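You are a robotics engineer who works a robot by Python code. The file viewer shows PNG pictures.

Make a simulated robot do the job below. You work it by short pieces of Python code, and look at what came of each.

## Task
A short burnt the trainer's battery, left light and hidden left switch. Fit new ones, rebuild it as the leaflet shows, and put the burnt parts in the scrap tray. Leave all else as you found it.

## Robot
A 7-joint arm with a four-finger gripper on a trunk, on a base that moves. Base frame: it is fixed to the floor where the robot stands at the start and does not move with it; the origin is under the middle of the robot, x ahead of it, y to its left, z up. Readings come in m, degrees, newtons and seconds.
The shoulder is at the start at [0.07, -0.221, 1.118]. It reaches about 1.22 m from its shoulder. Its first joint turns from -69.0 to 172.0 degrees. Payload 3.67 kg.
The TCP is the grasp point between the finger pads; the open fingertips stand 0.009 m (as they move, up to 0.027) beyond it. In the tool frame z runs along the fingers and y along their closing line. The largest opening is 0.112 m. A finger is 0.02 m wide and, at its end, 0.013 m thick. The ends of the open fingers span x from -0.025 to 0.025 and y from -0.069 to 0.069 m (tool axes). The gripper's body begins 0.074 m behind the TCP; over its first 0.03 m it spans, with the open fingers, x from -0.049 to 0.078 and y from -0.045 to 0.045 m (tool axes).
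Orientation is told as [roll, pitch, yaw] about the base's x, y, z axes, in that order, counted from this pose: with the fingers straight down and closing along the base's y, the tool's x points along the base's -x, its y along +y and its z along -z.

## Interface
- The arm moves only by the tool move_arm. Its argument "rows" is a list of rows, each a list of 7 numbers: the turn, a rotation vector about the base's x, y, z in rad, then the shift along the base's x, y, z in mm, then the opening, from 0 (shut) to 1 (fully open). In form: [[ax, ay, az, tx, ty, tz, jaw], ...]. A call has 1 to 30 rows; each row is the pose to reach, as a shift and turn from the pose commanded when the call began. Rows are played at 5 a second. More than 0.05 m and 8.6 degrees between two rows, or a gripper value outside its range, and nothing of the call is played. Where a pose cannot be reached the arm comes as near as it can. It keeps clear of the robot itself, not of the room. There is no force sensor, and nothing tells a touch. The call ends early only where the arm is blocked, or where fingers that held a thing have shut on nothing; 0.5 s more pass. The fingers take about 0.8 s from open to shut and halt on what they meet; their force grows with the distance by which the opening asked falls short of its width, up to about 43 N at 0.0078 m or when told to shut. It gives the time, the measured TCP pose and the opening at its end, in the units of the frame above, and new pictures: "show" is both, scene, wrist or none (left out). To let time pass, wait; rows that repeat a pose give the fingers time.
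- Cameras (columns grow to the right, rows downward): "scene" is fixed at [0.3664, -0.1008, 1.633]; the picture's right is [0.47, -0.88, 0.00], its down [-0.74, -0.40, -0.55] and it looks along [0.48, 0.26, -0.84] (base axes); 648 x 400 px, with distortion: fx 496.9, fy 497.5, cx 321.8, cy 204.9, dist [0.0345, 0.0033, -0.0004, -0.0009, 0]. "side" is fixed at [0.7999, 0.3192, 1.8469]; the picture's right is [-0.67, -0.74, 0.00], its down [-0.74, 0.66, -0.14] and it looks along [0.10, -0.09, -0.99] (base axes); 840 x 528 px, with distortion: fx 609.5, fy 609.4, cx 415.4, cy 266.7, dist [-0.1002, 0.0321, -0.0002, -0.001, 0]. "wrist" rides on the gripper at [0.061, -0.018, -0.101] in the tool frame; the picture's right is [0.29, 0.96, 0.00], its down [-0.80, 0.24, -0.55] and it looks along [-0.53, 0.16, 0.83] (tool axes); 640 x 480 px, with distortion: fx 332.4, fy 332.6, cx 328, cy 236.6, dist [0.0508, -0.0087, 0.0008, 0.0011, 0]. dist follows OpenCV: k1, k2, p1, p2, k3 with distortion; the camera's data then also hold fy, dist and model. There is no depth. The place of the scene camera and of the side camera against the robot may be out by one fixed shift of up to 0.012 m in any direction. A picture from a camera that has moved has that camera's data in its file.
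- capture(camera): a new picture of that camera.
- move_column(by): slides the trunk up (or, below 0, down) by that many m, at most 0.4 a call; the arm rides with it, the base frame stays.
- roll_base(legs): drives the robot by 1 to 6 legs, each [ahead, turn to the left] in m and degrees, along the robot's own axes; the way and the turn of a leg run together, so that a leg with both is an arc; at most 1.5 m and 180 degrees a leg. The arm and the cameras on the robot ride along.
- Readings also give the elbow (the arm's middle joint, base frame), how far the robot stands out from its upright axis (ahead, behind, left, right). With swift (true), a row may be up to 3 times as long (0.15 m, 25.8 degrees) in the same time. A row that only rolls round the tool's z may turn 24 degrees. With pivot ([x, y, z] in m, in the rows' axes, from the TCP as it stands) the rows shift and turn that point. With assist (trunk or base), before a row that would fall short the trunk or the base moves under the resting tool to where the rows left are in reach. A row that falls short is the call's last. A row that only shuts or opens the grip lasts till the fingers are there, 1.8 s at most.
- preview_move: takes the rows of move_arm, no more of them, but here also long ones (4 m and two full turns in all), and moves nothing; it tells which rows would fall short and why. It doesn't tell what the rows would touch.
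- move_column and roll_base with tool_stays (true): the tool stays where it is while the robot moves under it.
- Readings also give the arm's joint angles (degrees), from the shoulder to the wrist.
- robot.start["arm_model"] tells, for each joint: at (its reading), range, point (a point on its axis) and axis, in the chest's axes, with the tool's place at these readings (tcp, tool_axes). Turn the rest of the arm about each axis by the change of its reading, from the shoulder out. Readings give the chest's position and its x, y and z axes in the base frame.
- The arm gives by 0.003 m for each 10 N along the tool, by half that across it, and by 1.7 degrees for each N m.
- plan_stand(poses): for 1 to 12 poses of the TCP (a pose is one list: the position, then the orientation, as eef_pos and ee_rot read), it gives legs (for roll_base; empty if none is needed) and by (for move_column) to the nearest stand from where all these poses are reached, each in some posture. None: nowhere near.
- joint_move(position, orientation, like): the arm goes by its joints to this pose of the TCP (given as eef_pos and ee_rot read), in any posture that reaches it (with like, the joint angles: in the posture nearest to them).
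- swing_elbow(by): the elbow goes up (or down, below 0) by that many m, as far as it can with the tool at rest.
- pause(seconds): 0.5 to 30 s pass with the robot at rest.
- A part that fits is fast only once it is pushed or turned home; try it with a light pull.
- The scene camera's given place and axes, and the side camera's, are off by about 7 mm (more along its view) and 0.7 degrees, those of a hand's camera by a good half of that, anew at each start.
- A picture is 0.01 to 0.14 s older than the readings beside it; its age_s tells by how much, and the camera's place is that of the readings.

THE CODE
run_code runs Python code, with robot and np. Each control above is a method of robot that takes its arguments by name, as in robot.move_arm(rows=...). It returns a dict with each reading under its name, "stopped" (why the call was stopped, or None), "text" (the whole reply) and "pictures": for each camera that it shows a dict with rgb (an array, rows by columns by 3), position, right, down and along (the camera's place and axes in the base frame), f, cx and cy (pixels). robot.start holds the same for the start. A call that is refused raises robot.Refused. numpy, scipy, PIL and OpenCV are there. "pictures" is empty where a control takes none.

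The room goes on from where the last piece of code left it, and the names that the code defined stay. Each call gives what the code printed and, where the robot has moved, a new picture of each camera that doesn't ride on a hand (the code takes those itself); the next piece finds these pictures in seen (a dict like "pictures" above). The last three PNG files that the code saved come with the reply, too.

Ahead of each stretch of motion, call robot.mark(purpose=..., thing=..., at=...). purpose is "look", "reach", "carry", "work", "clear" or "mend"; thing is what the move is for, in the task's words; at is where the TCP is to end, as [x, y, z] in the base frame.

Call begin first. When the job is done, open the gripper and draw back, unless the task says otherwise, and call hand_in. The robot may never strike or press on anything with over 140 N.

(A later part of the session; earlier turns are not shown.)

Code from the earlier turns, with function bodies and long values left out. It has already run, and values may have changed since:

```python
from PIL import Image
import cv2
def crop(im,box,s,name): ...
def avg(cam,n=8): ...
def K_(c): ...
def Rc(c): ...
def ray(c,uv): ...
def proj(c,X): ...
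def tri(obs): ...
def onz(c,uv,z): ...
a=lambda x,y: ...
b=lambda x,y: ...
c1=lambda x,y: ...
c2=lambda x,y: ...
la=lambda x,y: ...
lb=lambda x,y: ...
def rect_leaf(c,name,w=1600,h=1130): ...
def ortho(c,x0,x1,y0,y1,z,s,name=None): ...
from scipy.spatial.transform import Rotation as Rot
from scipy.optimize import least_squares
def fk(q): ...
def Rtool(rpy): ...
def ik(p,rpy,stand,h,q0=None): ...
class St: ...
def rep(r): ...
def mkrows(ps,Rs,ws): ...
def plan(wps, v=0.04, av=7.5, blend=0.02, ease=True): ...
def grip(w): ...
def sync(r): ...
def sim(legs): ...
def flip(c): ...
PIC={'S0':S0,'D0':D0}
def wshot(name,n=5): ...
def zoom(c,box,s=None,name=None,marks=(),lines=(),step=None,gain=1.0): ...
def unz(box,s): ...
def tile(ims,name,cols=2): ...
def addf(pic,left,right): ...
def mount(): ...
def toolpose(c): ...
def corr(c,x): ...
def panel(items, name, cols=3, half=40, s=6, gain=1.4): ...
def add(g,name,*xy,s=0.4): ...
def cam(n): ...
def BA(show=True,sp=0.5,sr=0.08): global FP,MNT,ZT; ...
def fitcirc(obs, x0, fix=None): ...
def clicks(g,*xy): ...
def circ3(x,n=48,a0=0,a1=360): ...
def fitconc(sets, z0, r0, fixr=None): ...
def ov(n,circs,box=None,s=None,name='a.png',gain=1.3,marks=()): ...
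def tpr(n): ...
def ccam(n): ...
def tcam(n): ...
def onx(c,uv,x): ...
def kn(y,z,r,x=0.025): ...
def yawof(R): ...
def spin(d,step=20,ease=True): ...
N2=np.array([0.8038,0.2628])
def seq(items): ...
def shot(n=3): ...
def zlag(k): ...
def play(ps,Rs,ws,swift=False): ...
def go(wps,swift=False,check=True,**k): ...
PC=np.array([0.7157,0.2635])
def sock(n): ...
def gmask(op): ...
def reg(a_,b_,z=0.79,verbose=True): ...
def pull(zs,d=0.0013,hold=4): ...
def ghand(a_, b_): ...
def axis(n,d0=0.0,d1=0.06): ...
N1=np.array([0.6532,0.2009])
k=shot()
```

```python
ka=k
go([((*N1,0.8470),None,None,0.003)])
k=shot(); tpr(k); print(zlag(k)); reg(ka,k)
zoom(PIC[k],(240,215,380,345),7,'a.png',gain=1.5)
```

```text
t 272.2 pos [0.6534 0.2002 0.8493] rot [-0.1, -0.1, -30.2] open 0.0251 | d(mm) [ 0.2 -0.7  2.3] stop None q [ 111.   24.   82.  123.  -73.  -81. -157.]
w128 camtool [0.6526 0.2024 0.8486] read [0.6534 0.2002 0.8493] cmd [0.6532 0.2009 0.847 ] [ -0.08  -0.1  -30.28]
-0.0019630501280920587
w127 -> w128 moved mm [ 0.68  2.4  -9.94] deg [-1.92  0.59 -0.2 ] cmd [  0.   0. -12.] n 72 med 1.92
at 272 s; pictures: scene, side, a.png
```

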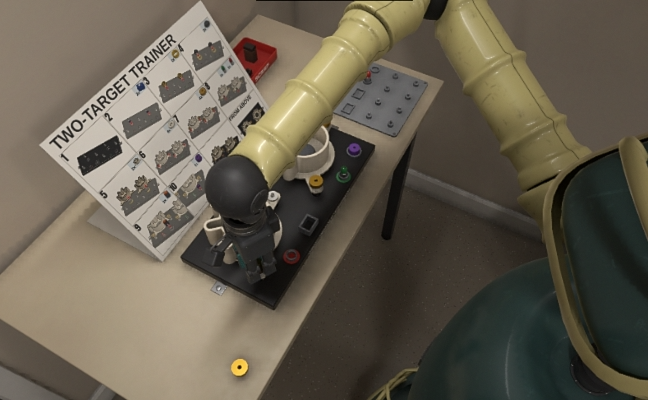

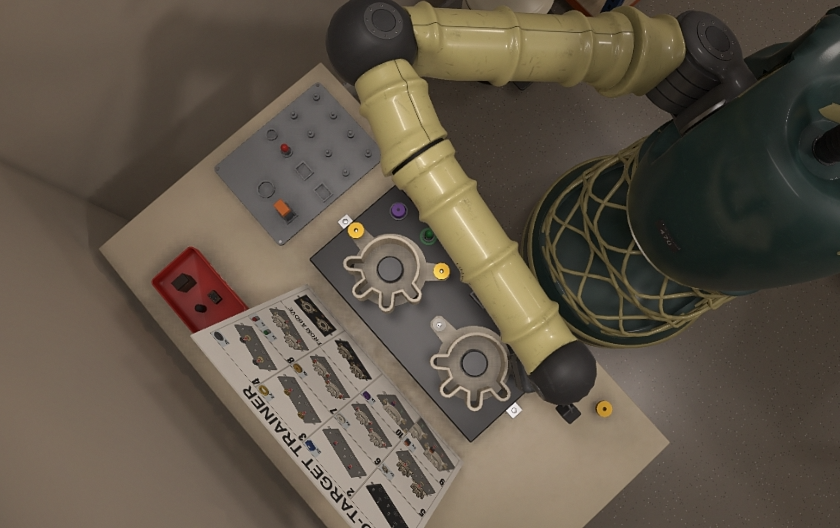

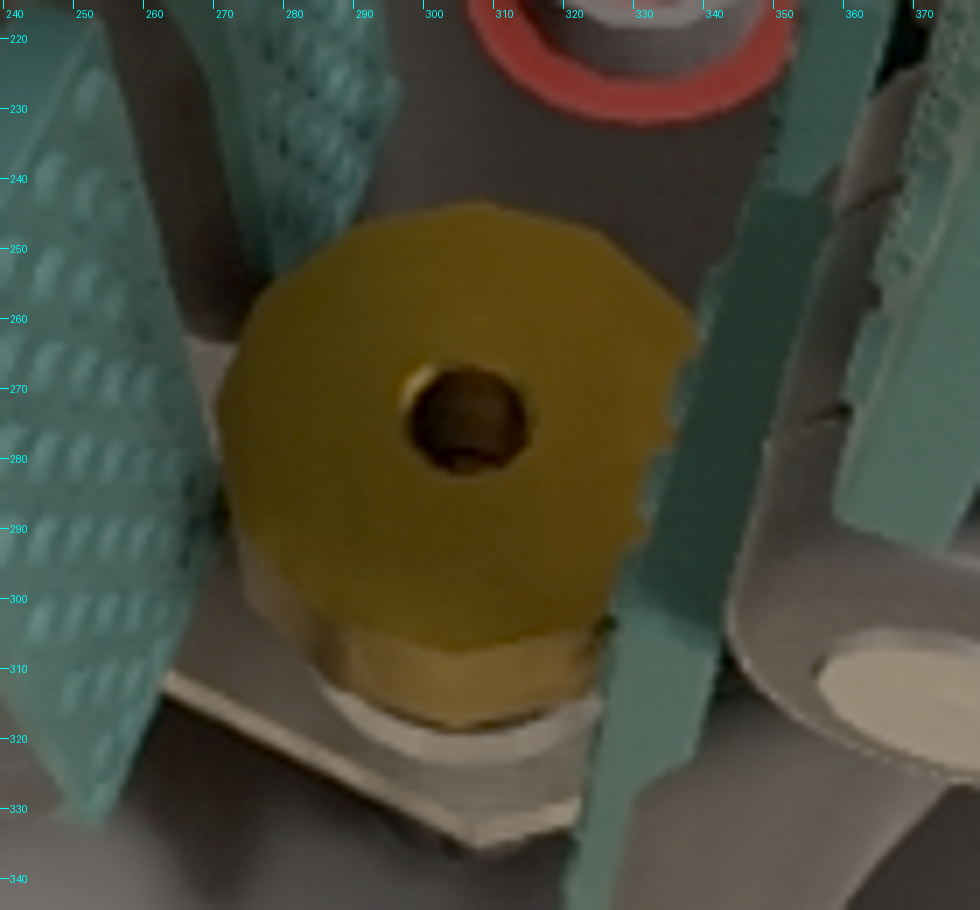

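```python
robot.mark(purpose='work',thing='outer nut',at=[*N1,0.846])
k0=k
seq([('s',-360)])
k=shot(); tpr(k); print(zlag(k)); reg(k0,k)
zoom(PIC[k],(240,215,380,345),7,'a.png',gain=1.5)
```

```text
t 276.0 pos [0.6524 0.2004 0.8476] rot [-0.1, 0.3, -30.6] open 0.0251 | d(mm) [-0.8 -0.5  0.6] stop None q [158.  -6.  35. 123. -12. -36. 152.]
   yaw lag -0.6
w129 camtool [0.6525 0.2027 0.8483] read [0.6524 0.2004 0.8476] cmd [0.6532 0.2009 0.847 ] [ -0.08   0.22 -30.52]
-0.0009409237287911765
w128 -> w129 moved mm [ 0.12  0.07 -1.27] deg [ 0.04  0.36 -0.36] cmd [0. 0. 0.] n 73 med 0.38
at 276 s; pictures: scene, side, a.png
```

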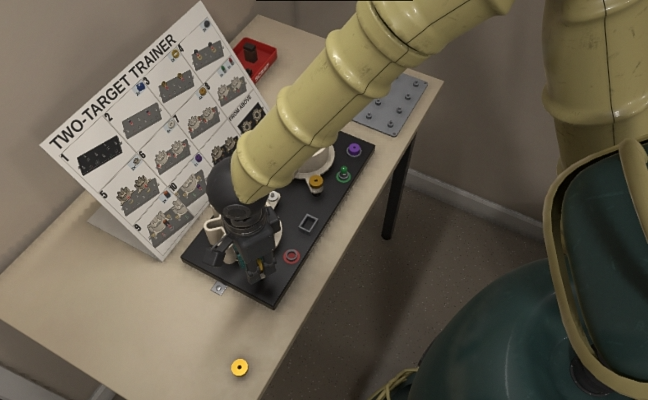

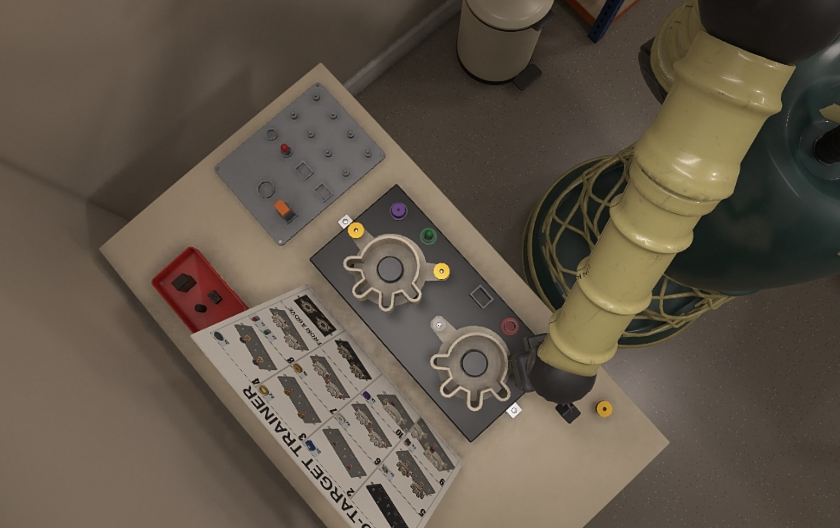

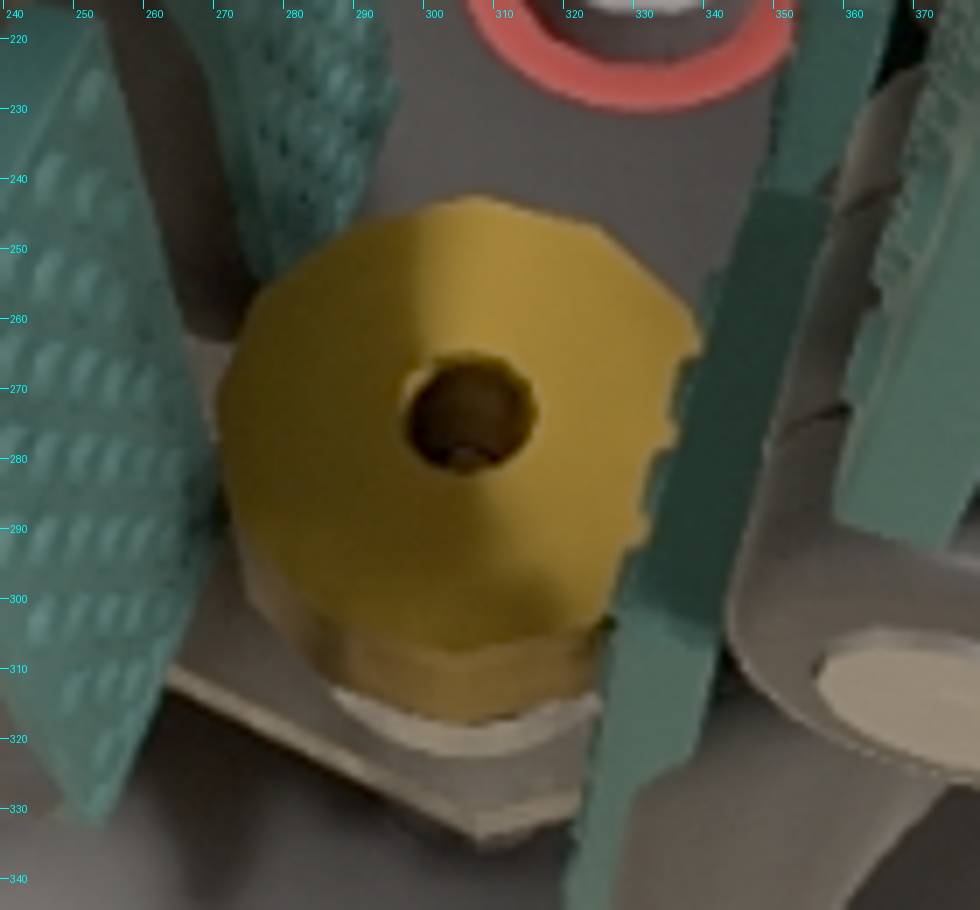

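```python
def stroke(deg=360,back=360,z0=0.847,z1=0.8463):
    rows=seq([('w',0.030),('zs',z0,8),('s',back-8)])
    a_=shot()
    seq([('w',0),('zs',z1,-8),('s',-(deg-8))])
    b_=shot(); print('zlag',round(zlag(b_)*1000,2))
    return a_,b_
k1=k
a_,k=stroke(); reg(k1,k)
tile([zoom(PIC[x],(255,230,355,345),5,gain=1.5) for x in (a_,k)]).save('a.png') if False else None
I=[zoom(PIC[x],(255,230,355,345),6,gain=1.5) for x in (a_,k)]
def side2(I,name='a.png'):
    J=Image.new('RGB',(sum(i.width for i in I),max(i.height for i in I)));x=0
    for i in I: J.paste(i,(x,0));x+=i.width
    J.save(name)
side2(I)
```

```text
t 280.5 pos [0.6528 0.201  0.8463] rot [0.0, 0.1, -30.1] open 0.03 | d(mm) [-0.4  0.1 -0.7] stop None q [ 110.   25.   83.  123.  -74.  -81. -157.]
   yaw lag -0.1
t 285.3 pos [0.653  0.2001 0.8468] rot [-0.1, 0.2, -30.2] open 0.0256 | d(mm) [-0.2 -0.8  0.5] stop None q [157.  -5.  36. 123. -15. -36. 154.]
   yaw lag -0.2
zlag -0.26
w129 -> w131 moved mm [-1.05 -0.15 -4.19] deg [-0.46 -0.53  0.15] cmd [ 0.   0.  -0.7] n 72 med 1.42
at 285 s; pictures: scene, side, a.png
```

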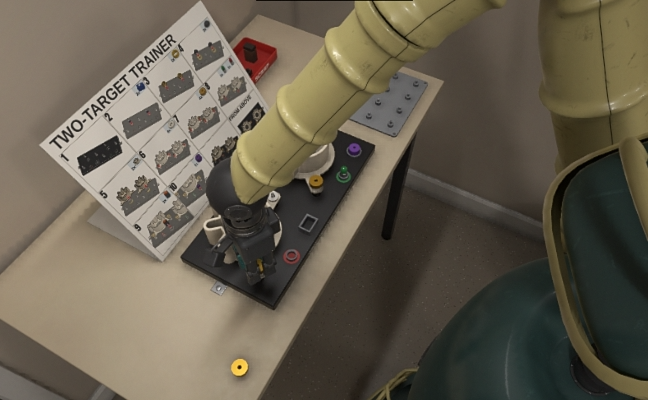

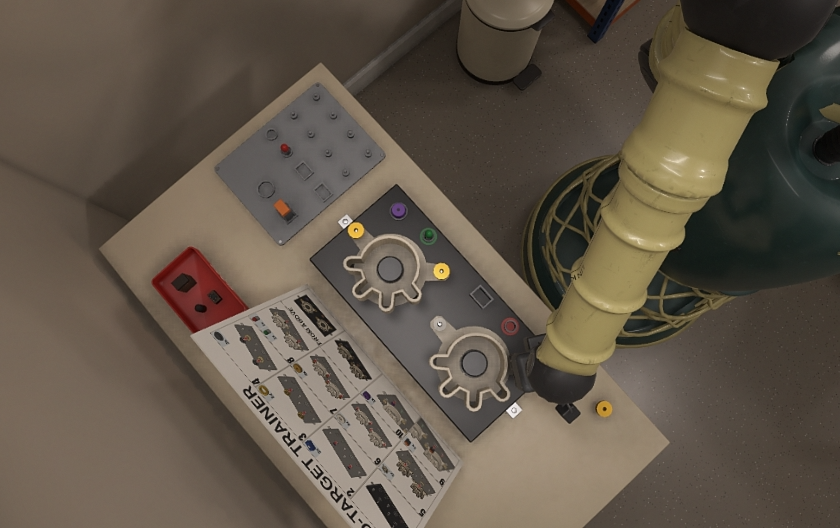

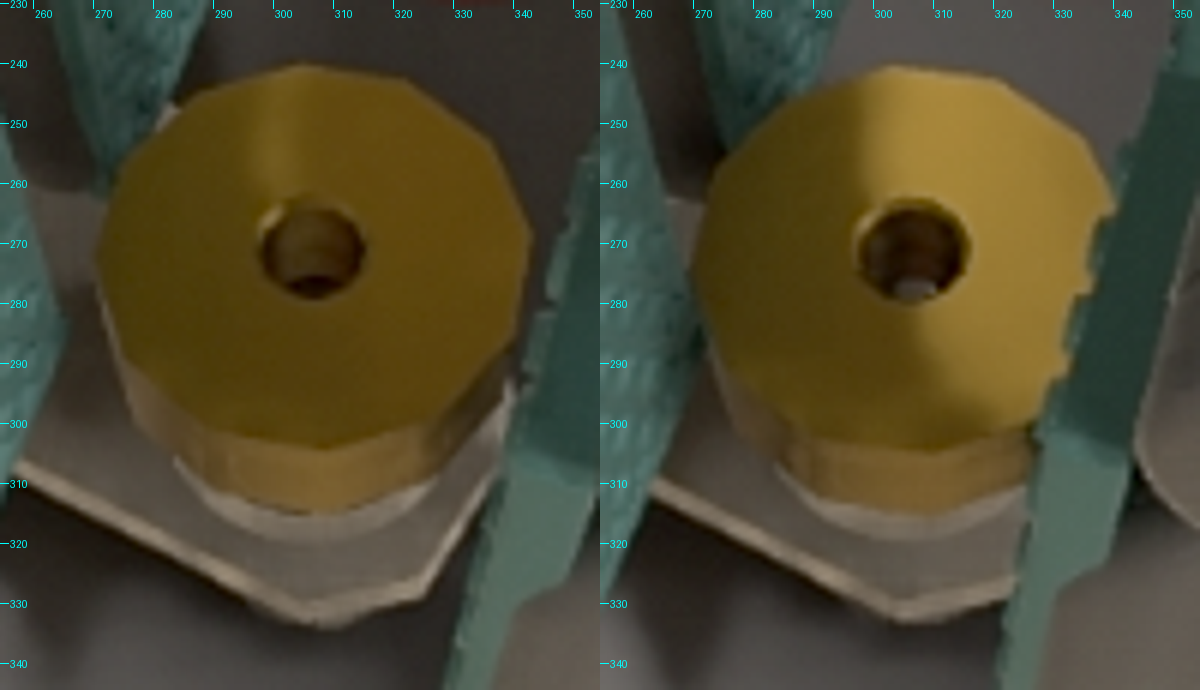

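```python
def blend(a_,b_,name='a.png',box=(0,0,640,480),s=2):
    A,B=[cv2.cvtColor(PIC[n]['rgb'],cv2.COLOR_RGB2GRAY).astype(float) for n in (a_,b_)]
    B*=A.mean()/B.mean();im=np.clip(np.dstack([A,B,B]),0,255).astype(np.uint8)
    return zoom({'rgb':im},box,s,name,gain=1.3)
blend('w129','w131'); blend('w128','w129','b.png')
```

```text
at 285 s; pictures: a.png, b.png
```

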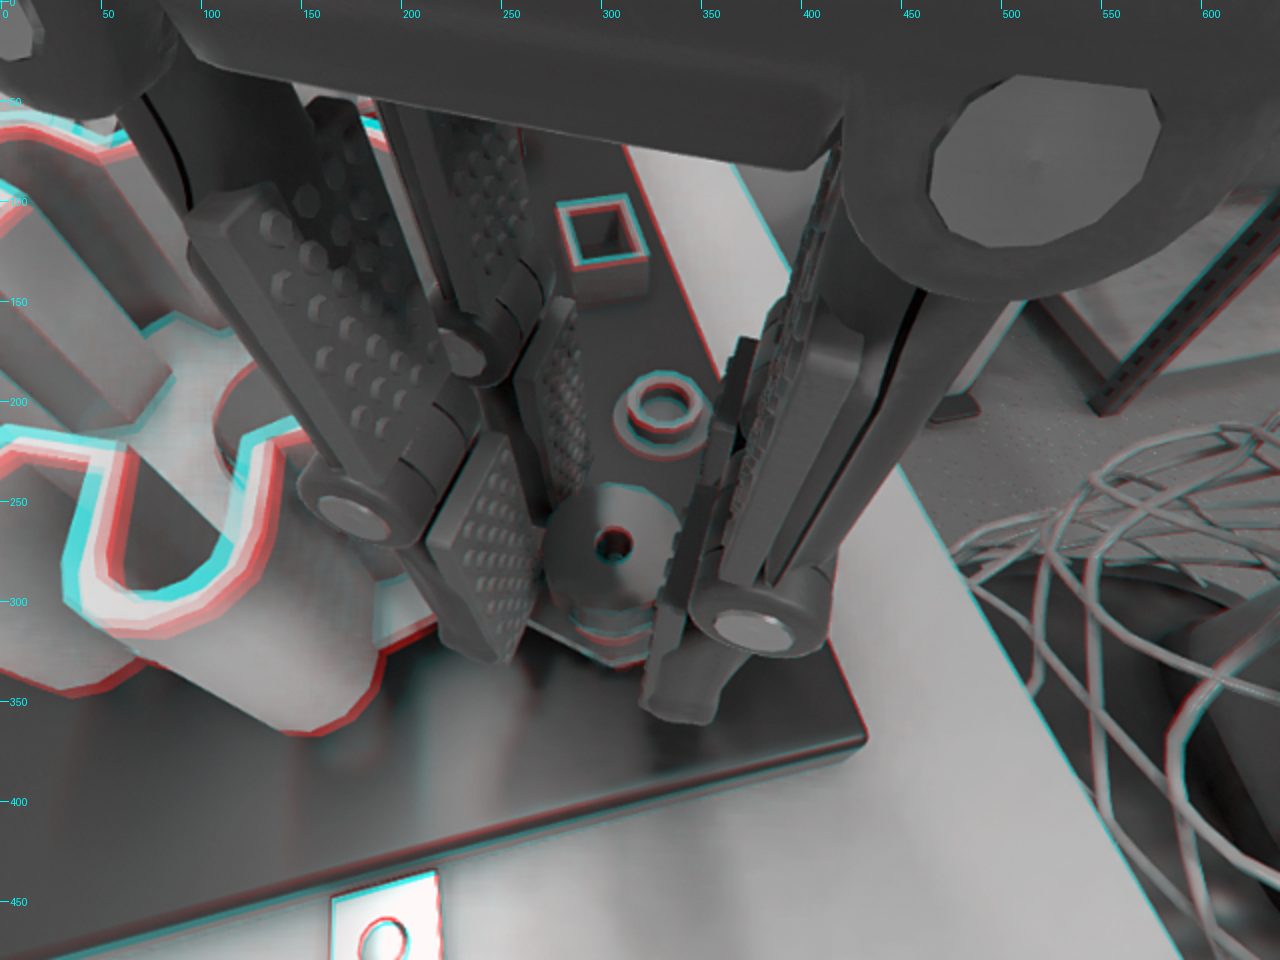

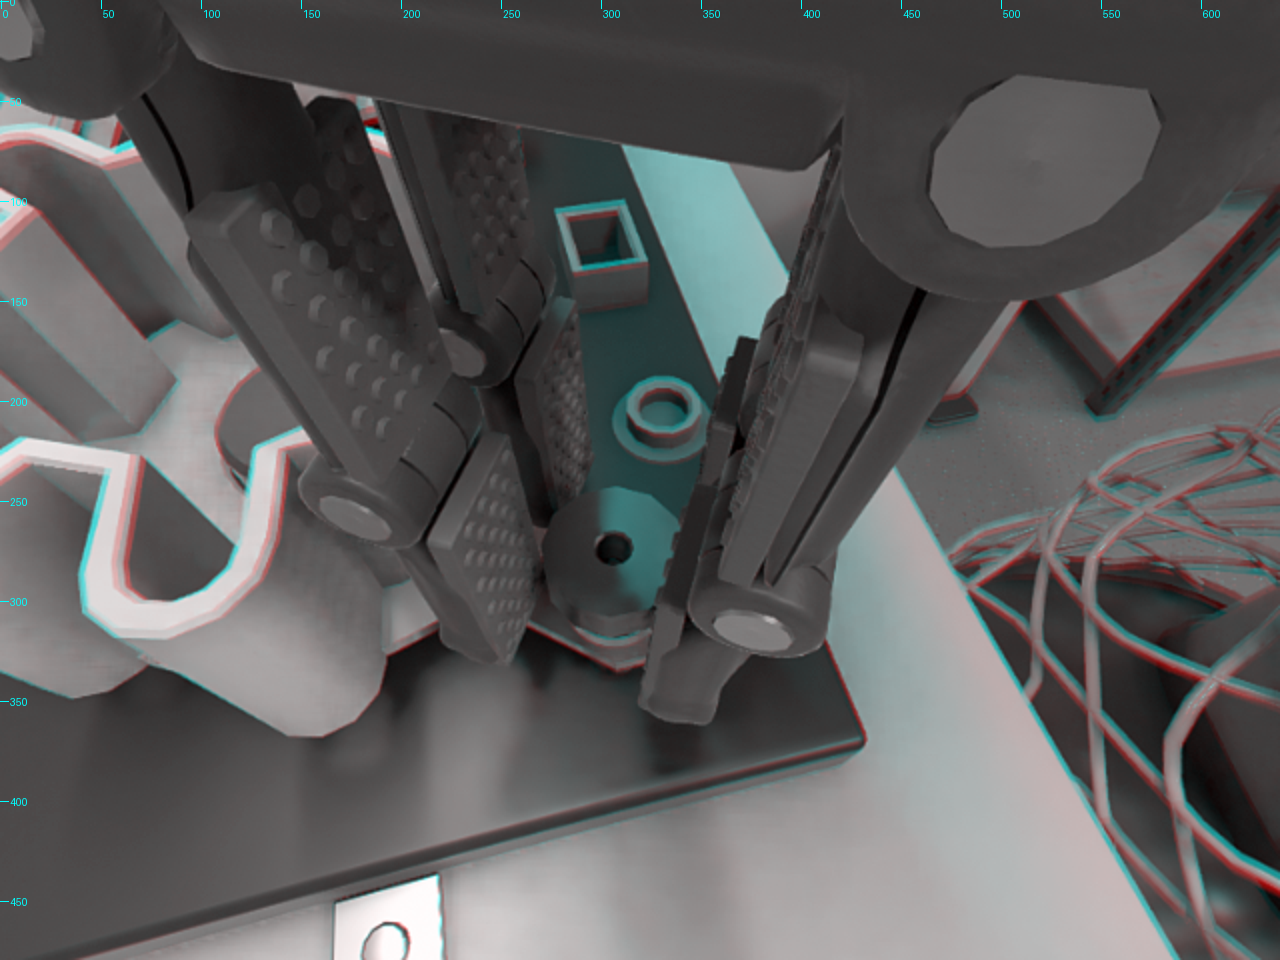

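```python
def track(a_,b_,pts,win=21):
    A,B=[cv2.GaussianBlur(cv2.cvtColor(PIC[n]['rgb'],cv2.COLOR_RGB2GRAY),(0,0),0.7) for n in (a_,b_)]
    B=np.clip(B*(A.mean()/B.mean()),0,255).astype(np.uint8)
    p=np.array(pts,np.float32)[:,None]
    q,st,_=cv2.calcOpticalFlowPyrLK(A,B,p,None,winSize=(win,win),maxLevel=2,criteria=(3,50,0.001));return q[:,0]
fixed=[((281,105),0.804),((312,101),0.804),((322,130),0.804),((284,133),0.804),((331,203),0.7965),((432,372),0.787),((218,436),0.7715),((168,452),0.7715),((193,465),0.7715)]
gd=[((10,219),0.865),((69,228),0.865),((80,317),0.865),((52,80),0.865),((128,224),0.865),((42,295),0.865),((155,366),0.8148),((88,190),0.8148),((192,326),0.8148)]
a_,b_='w129','w131';c=ccam(a_);T=PIC[a_]['cmd'][0]
X=np.array([onz(c,*f) for f in fixed]);q=track(a_,b_,[f[0] for f in fixed])
def mv(X,x): return (X-T-x[:3]/1000)@Rot.from_rotvec(np.radians(x[3:])).as_matrix()+T
s=least_squares(lambda x:np.r_[(proj(c,mv(X,x))-q).ravel(),x[3:]*1.0],np.zeros(6));print(s.x.round(2),s.fun.round(2))
G=np.array([onz(c,*f) for f in gd]);qg=track(a_,b_,[f[0] for f in gd])
print((qg-proj(c,mv(G,s.x))).round(2))
def g(y):
    P=np.array([*PC[:2],0.81]);return (G-P)@Rot.from_euler('z',y[2],degrees=True).as_matrix().T+P+np.r_[y[:2],0]/1000
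t=least_squares(lambda y:(proj(c,mv(g(y),s.x))-qg).ravel(),np.zeros(3));print(t.x.round(2),t.fun.round(2))
D=avg('side');print(type(D))
```

```text
[-0.5  -0.04 -1.94  0.1  -0.03  0.35] [-0.03 -0.04  0.06  0.09 -0.07  0.01 -0.07 -0.03  0.09 -0.06 -0.09  0.04  0.25 -0.14 -0.28  0.04  0.14  0.1   0.1  -0.03  0.35]
[[-22.42  -0.91]
 [ -3.56   0.33]
 [ -4.58   0.1 ]
 [ -0.88  -0.83]
 [ -3.39   0.63]
 [ -4.62   1.8 ]
 [ -2.91   0.53]
 [ -1.46  -0.61]
 [ -3.03   0.82]]
[0.16 1.76 0.12] [16.11  1.58 -2.54  0.27 -2.29  0.74 -3.97  1.13 -2.41 -0.14 -2.24 -0.95 -1.53  0.1  -2.33  1.04 -1.11 -0.35]
<class 'dict'>
at 285 s; pictures: none, as the robot has not moved
```

```python
PIC['Dn']=D
blend('D0','Dn','a.png',box=(410,295,560,425),s=7)
zoom(PIC['Dn'],(410,295,560,425),7,'b.png')
print(track('D0','Dn',[(437,362),(447,391),(476,404),(474,363),(438,324),(465,335),(390,269),(350,264),(362,292)],win=15)-np.array([(437,362),(447,391),(476,404),(474,363),(438,324),(465,335),(390,269),(350,264),(362,292)]))
```

```text
[[ -0.3667   0.2295]
 [ -0.3938   0.2865]
 [ -0.3951   0.2766]
 [204.5063  71.434 ]
 [  1.0878   0.188 ]
 [ -0.6236   0.2274]
 [  0.1418  -0.2433]
 [ -0.0724  -0.0456]
 [ -0.2103   0.0711]]
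at 285 s; pictures: a.png, b.png
```

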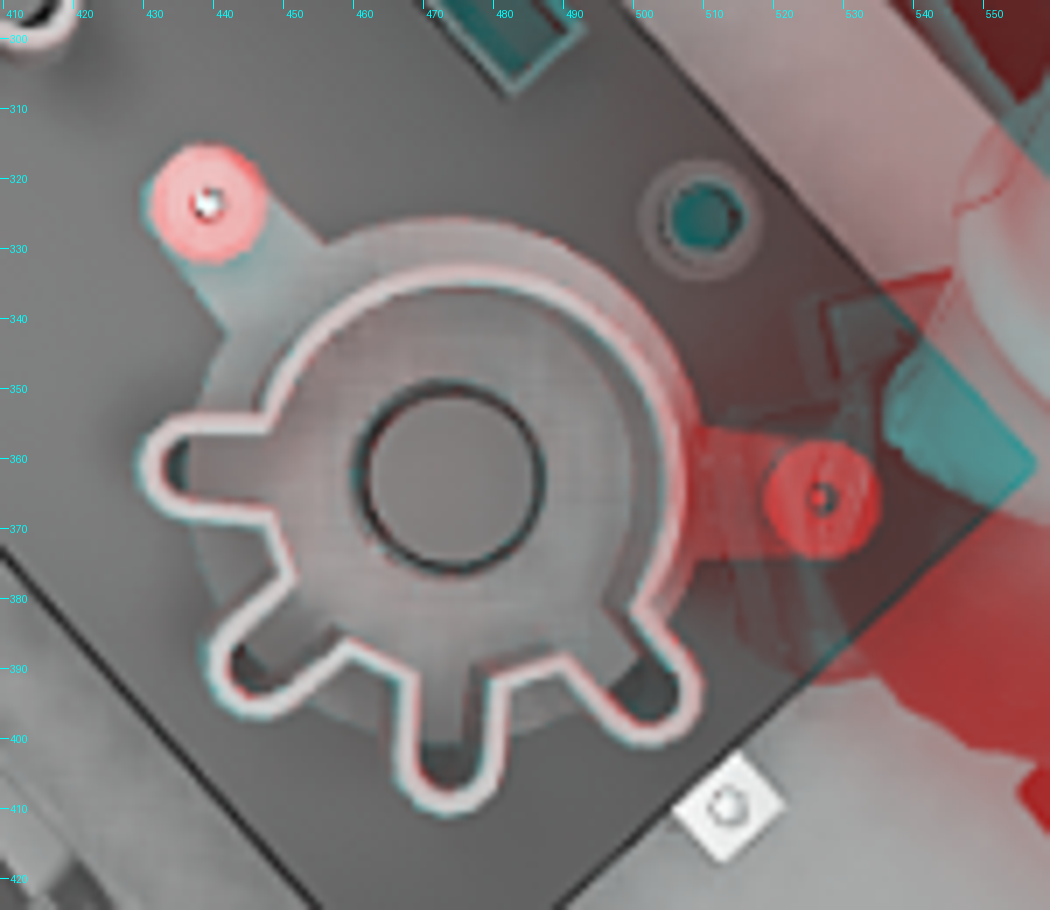

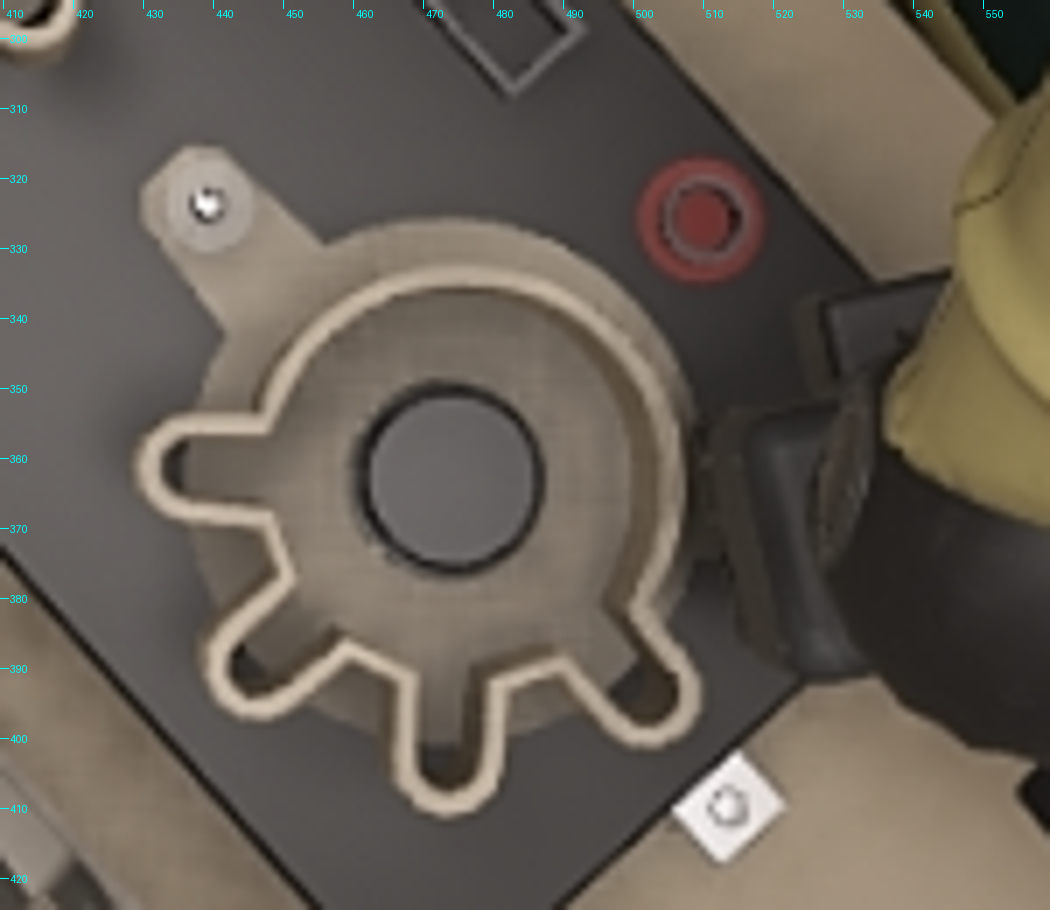

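```python
k1=k
a_,k=stroke(z0=0.8495,z1=0.8488)
side2([zoom(PIC[x],(255,230,355,345),6,gain=1.5) for x in (a_,k)])
```

```text
t 290.4 pos [0.6532 0.2008 0.85  ] rot [-0.1, -0.1, -30.1] open 0.0294 | d(mm) [ 0.  -0.1  0.5] stop None q [ 110.   25.   84.  123.  -74.  -82. -157.]
   yaw lag -0.1
t 295.0 pos [0.6529 0.2018 0.8487] rot [0.1, -0.1, -30.4] open 0.0254 | d(mm) [-0.3  0.9 -0.1] stop None q [157.  -4.  36. 123. -18. -37. 157.]
   yaw lag -0.4
zlag -0.24
at 295 s; pictures: scene, side, a.png
```

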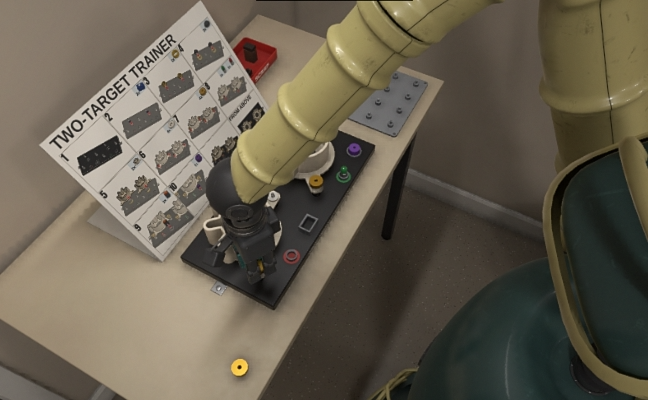

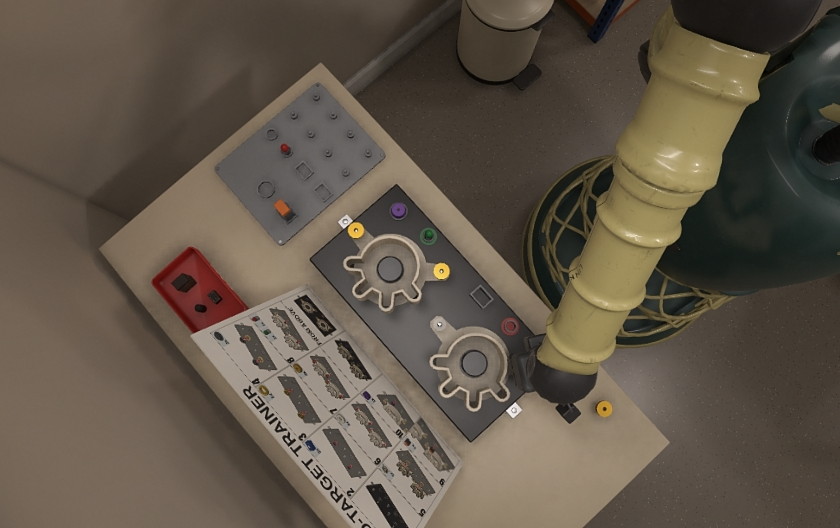

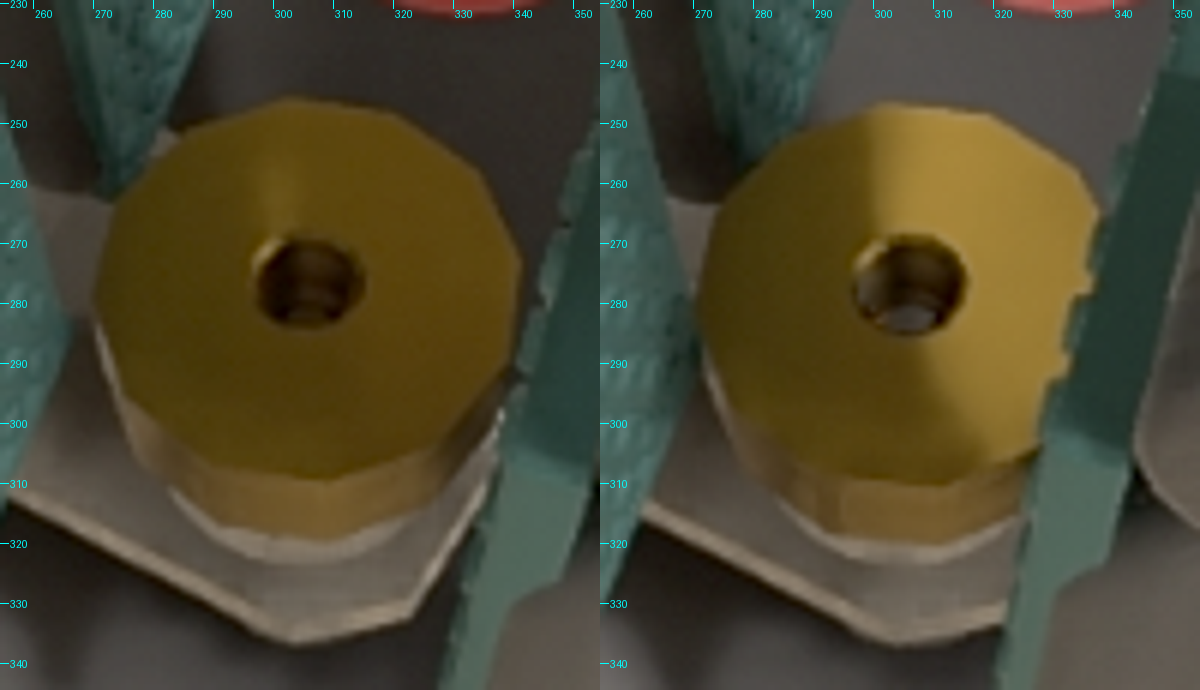

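```python
from scipy.ndimage import map_coordinates
def nutang(k,ztop=0.835,verbose=True):
    c=ccam(k);im=PIC[k]['rgb'].astype(float);Y=(im[...,0]+im[...,1])/2-1.25*im[...,2]
    Y=Y/(im.sum(2)+30)
    T,Rm=PIC[k]['cmd'][0],PIC[k]['cmd'][1]
    d=T[:2]-np.array(c['position'])[:2];a0=np.degrees(np.arctan2(d[1],d[0]))
    an=np.arange(-48,88,1.5);rr=np.arange(0.0105,0.016,0.00005);R_=[]
    for a in an:
        t=np.radians(a0+a);P=np.c_[T[0]+rr*np.cos(t),T[1]+rr*np.sin(t),np.full(len(rr),ztop)];uv=proj(c,P)
        v=map_coordinates(Y,[uv[:,1],uv[:,0]],order=1);lo,hi=v[-10:].mean(),v[:10].mean()
        R_.append(rr[0]+np.clip((v-lo)/(hi-lo),0,1).sum()*0.00005)
    R_=np.array(R_)*1000;t=np.radians(an)
    A=np.c_[np.ones_like(t),np.cos(t),np.sin(t),np.cos(2*t),np.sin(2*t),np.cos(12*t),np.sin(12*t)];x=np.linalg.lstsq(A,R_,rcond=None)[0]
    ph=np.degrees(np.arctan2(x[-1],x[-2]))/12
    if verbose: print(k,'corner phase',round(ph,1),'amp',round(np.hypot(*x[-2:]),2),'r',R_.mean().round(2))
    return ph
nutang('w126',0.7815);nutang('w128',0.836);nutang('w129',0.8355);nutang('w130',0.837);nutang('w131',0.836);nutang('w132',0.836);nutang('w133',0.835)
for x in range(126,134):
    kk='w%d'%x;_,tR=toolpose(PIC[kk]);print(kk,[round((yawof(R)-yawof(PIC[kk]['cmd'][1])+180)%360-180,2) for R in (tR,PIC[kk]['tR'])])
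```

```text
w126 corner phase -4.6 amp 0.17 r 14.31
w128 corner phase -3.5 amp 0.2 r 13.78
w129 corner phase -4.1 amp 0.2 r 14.13
w130 corner phase 0.4 amp 0.15 r 14.26
w131 corner phase 3.5 amp 0.15 r 14.35
w132 corner phase 3.2 amp 0.15 r 14.11
w133 corner phase 3.9 amp 0.13 r 14.01
w126 [np.float64(0.04), np.float64(0.0)]
w127 [np.float64(-0.28), np.float64(-0.2)]
w128 [np.float64(-0.28), np.float64(-0.2)]
w129 [np.float64(-0.52), np.float64(-0.6)]
w130 [np.float64(-0.12), np.float64(-0.1)]
w131 [np.float64(-0.08), np.float64(-0.2)]
w132 [np.float64(0.08), np.float64(-0.1)]
w133 [np.float64(-0.38), np.float64(-0.4)]
at 295 s; pictures: none, as the robot has not moved
```

```python
def ylag(k):
    _,tR=toolpose(PIC[k]);return float(np.mean([(yawof(R)-yawof(PIC[k]['cmd'][1])+180)%360-180 for R in (tR,PIC[k]['tR'])]))
def tighten(steps,thr=0.35):
    ks=[]
    for d in steps:
        seq([('s',-d)]);k=shot();ks.append(k);nutang(k,0.8345);L=ylag(k);print('  lag',round(L,2),'zlag',round(zlag(k)*1000,2))
        if L>thr: break
    return ks
seq([('w',0.030),('s',352),('zs',0.8472,8)]);a_=shot();nutang(a_)
seq([('w',0),('zs',0.8466,-8),('s',-172)]);k=shot();nutang(k);print(ylag(k))
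ks=[k]
if ylag(k)<0.35: ks+=tighten([60,60,60])
side2([zoom(PIC[x],(255,230,355,345),4,gain=1.5) for x in ks])
```

```text
t 299.9 pos [0.6524 0.1998 0.8477] rot [0.0, 0.1, -30.1] open 0.0306 | d(mm) [-0.8 -1.1  0.5] stop None q [ 109.   25.   84.  123.  -74.  -82. -157.]
   yaw lag -0.1
w134 corner phase 2.4 amp 0.12 r 14.48
t 302.7 pos [0.6528 0.2001 0.8473] rot [0.0, -0.1, 149.6] open 0.0255 | d(mm) [-0.4 -0.8  0.7] stop None q [128.  20.  65. 123. -63. -64.  16.]
   yaw lag -0.4
w135 corner phase 7.2 amp 0.22 r 13.65
-0.36192873879009824
t 303.9 pos [0.6538 0.1999 0.8453] rot [0.1, -0.2, 89.5] open 0.0255 | d(mm) [ 0.6 -1.  -1.3] stop None q [137.  15.  56. 123. -55. -54.  70.]
   yaw lag -0.5
w136 corner phase 5.6 amp 0.19 r 14.07
  lag -0.5 zlag 0.71
t 305.0 pos [0.6539 0.1998 0.8451] rot [0.2, 0.1, 29.5] open 0.0251 | d(mm) [ 0.7 -1.1 -1.5] stop None q [147.   7.  46. 123. -41. -45. 118.]
   yaw lag -0.5
w137 corner phase 7.4 amp 0.17 r 14.13
  lag -0.42 zlag 0.48
t 306.2 pos [0.6538 0.1999 0.845 ] rot [-0.1, 0.1, -30.4] open 0.0251 | d(mm) [ 0.6 -1.  -1.6] stop None q [156.  -3.  37. 123. -20. -37. 159.]
   yaw lag -0.4
w138 corner phase 8.6 amp 0.13 r 14.14
  lag -0.37 zlag 1.17
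at 306 s; pictures: scene, side, a.png
```

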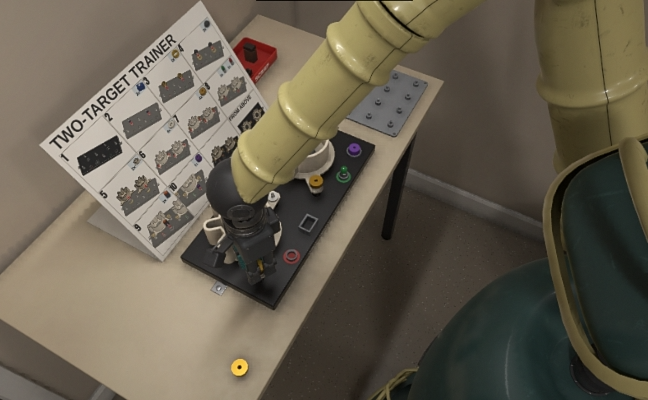

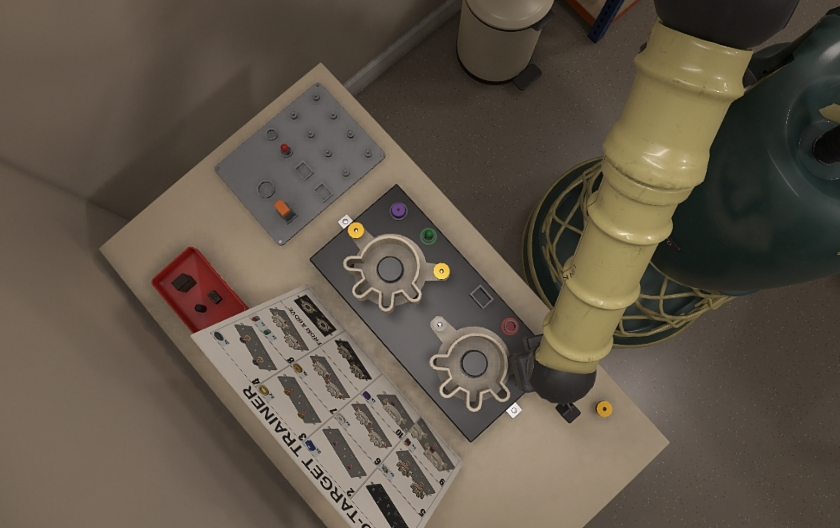

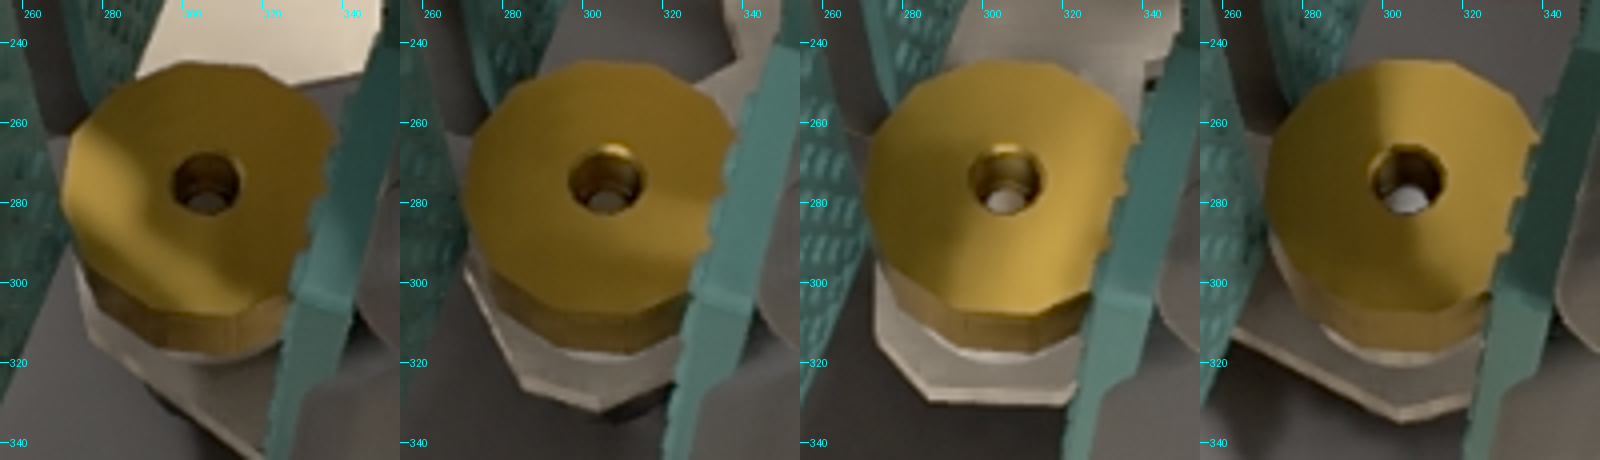

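```python
for kk,v in PIC.items():
    if 'cmd' in v and (np.linalg.norm(v['cmd'][0][:2]-N1)<0.01 or np.linalg.norm(v['cmd'][0][:2]-N2)<0.01):
        print(kk,v['cmd'][0].round(4),round(yawof(v['cmd'][1])),round(v['op'],4),round(ylag(kk),2), round(v['tp'][2],4))
```

```text
w16 [0.8032 0.263  0.872 ] -15 0.0429 -0.17 0.8718
w17 [0.804  0.2623 0.8405] -15 0.0395 -0.12 0.8411
w18 [0.804  0.2623 0.8405] -15 0.0253 -0.04 0.8408
w19 [0.804  0.2623 0.8495] -15 0.0253 -0.04 0.8408
w20 [0.804  0.2623 0.843 ] 3 0.0253 -0.56 0.8408
w21 [0.804  0.2623 0.8435] 28 0.0253 -0.33 0.8409
w22 [0.8038 0.2628 0.8462] -32 0.0251 -0.04 0.8463
w23 [0.8038 0.2628 0.8485] 48 0.0251 -0.01 0.8467
w24 [0.8038 0.2628 0.8485] -162 0.0251 -0.09 0.8477
w25 [0.8038 0.2628 0.852 ] -162 0.0251 -0.02 0.8477
w26 [0.8038 0.2628 0.852 ] -40 0.0251 -0.18 0.8482
w27 [0.8038 0.2628 0.848 ] -40 0.0251 -0.53 0.8474
w28 [0.8038 0.2628 0.8515] 140 0.0251 -0.13 0.8493
w29 [0.8038 0.2628 0.8545] 156 0.0251 -0.2 0.8494
w30 [0.8038 0.2628 0.8535] -40 0.0251 -0.25 0.8496
w31 [0.8038 0.2628 0.847 ] -40 0.0251 -0.52 0.8466
w32 [0.8038 0.2628 0.851 ] 140 0.0251 -0.18 0.8476
w33 [0.8038 0.2628 0.8518] -40 0.0251 -0.34 0.849
w34 [0.8038 0.2628 0.853 ] -40 0.0251 -0.08 0.8523
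w38 [0.8038 0.2628 0.862 ] 170 0.0361 -0.3 0.8627
w39 [0.8038 0.2628 0.834 ] 170 0.0274 -0.27 0.8351
w40 [0.8038 0.2628 0.834 ] 170 0.0191 -0.27 0.835
w43 [0.6528 0.2015 0.865 ] -45 0.0339 -0.13 0.8647
w44 [0.653  0.2014 0.8475] -45 0.0251 -0.07 0.8462
w45 [0.653  0.2014 0.848 ] -45 0.0254 0.23 0.8478
w46 [0.653  0.2014 0.851 ] -45 0.0252 0.33 0.8487
w47 [0.653  0.2014 0.8525] 150 0.0254 0.19 0.8488
w48 [0.653  0.2014 0.8525] -30 0.0254 -0.07 0.8544
w51 [0.653  0.2014 0.86  ] -135 0.0299 -0.24 0.8609
w52 [0.6536 0.2012 0.8342] -135 0.0195 -0.28 0.835
w118 [0.6531 0.2012 0.852 ] -135 0.0194 0.04 0.8518
w119 [0.6531 0.2012 0.852 ] -135 0.0194 0.04 0.8518
w120 [0.6533 0.2008 0.8348] -135 0.0194 0.0 0.8341
w123 [0.804  0.2625 0.852 ] -175 0.0189 -0.16 0.8518
w124 [0.8039 0.263  0.8348] -175 0.0189 -0.15 0.8348
w127 [0.6532 0.2009 0.859 ] -30 0.0251 -0.24 0.8591
w128 [0.6532 0.2009 0.847 ] -30 0.0251 -0.24 0.8493
w129 [0.6532 0.2009 0.847 ] -30 0.0251 -0.56 0.8476
w130 [0.6532 0.2009 0.847 ] -30 0.03 -0.11 0.8463
w131 [0.6532 0.2009 0.8463] -30 0.0256 -0.14 0.8468
w132 [0.6532 0.2009 0.8495] -30 0.0294 -0.01 0.85
w133 [0.6532 0.2009 0.8488] -30 0.0254 -0.39 0.8487
w134 [0.6532 0.2009 0.8472] -30 0.0306 -0.12 0.8477
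w135 [0.6532 0.2009 0.8466] 150 0.0255 -0.36 0.8473
w136 [0.6532 0.2009 0.8466] 90 0.0255 -0.5 0.8453
w137 [0.6532 0.2009 0.8466] 30 0.0251 -0.42 0.8451
w138 [0.6532 0.2009 0.8466] -30 0.0251 -0.37 0.845
at 306 s; pictures: none, as the robot has not moved
```

```python
side2([zoom(PIC[x],(262,225,352,345),5,gain=1.5) for x in ('w18','w44','w138')])
side2([zoom(PIC[x],(288,256,324,292),14,gain=1.5) for x in ('w22','w44','w138')],'b.png')
```

```text
at 306 s; pictures: a.png, b.png
```

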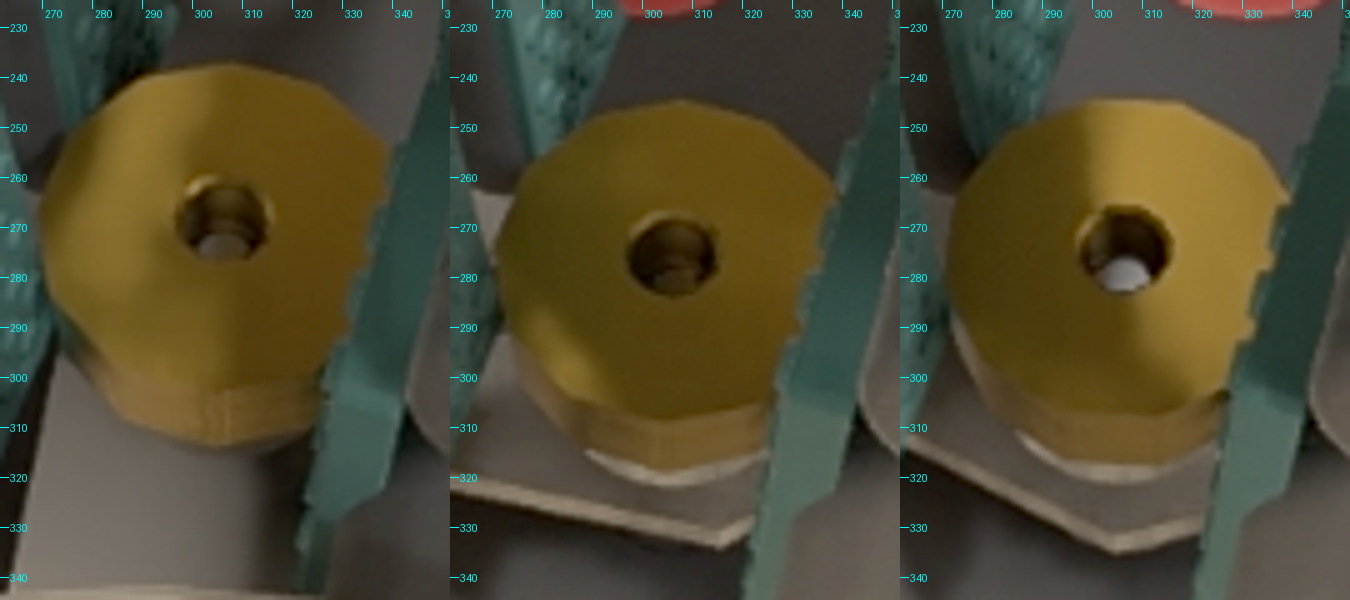

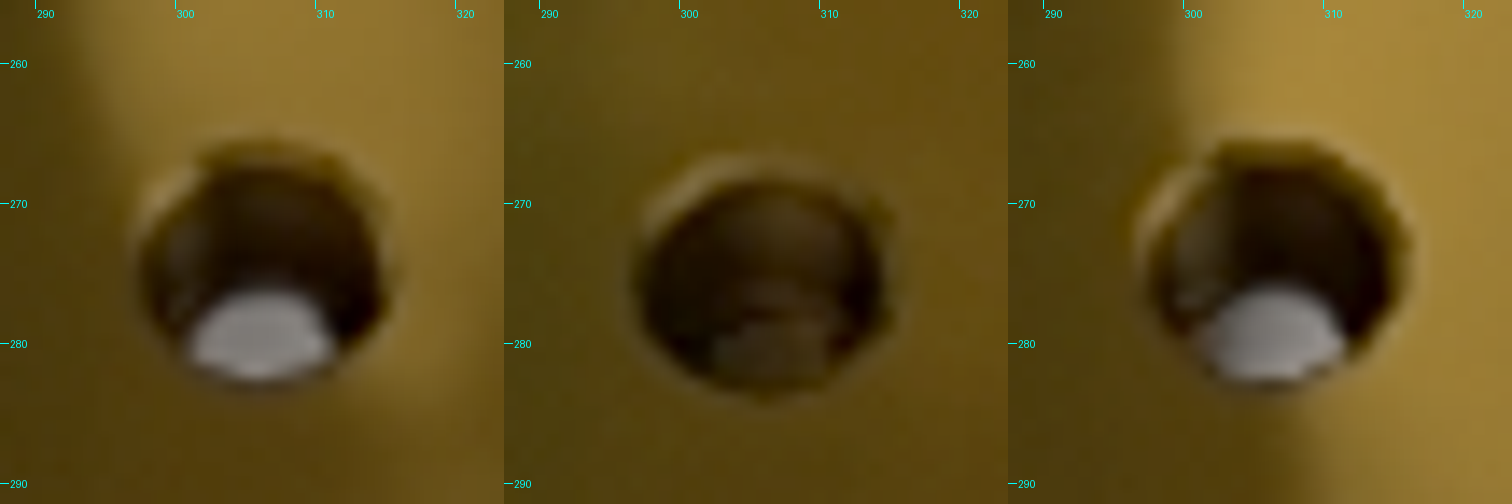

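```python
seq([('w',0.030),('zs',0.8485,8),('s',146),('zs',0.8462,8)]);a_=shot();nutang(a_,0.8345)
seq([('w',0),('s',-45,15)]);k=shot();nutang(k,0.8345);print(ylag(k))
ks=[a_,k]
side2([zoom(PIC[x],(255,230,355,345),5,gain=1.5) for x in ks])
```

```text
t 309.1 pos [0.6535 0.1997 0.8455] rot [0.2, -0.1, 132.2] open 0.0302 | d(mm) [ 0.3 -1.2 -0.7] stop None q [130.  19.  62. 123. -62. -62.  32.]
   yaw lag 0.2
w139 corner phase -4.3 amp 0.19 r 13.3
t 310.8 pos [0.6538 0.1998 0.8452] rot [0.0, -0.3, 87.5] open 0.0251 | d(mm) [ 0.6 -1.1 -1. ] stop None q [137.  15.  56. 123. -55. -55.  72.]
   yaw lag 0.5
w140 corner phase -0.5 amp 0.21 r 13.76
0.41329911412927345
at 311 s; pictures: scene, side, a.png
```

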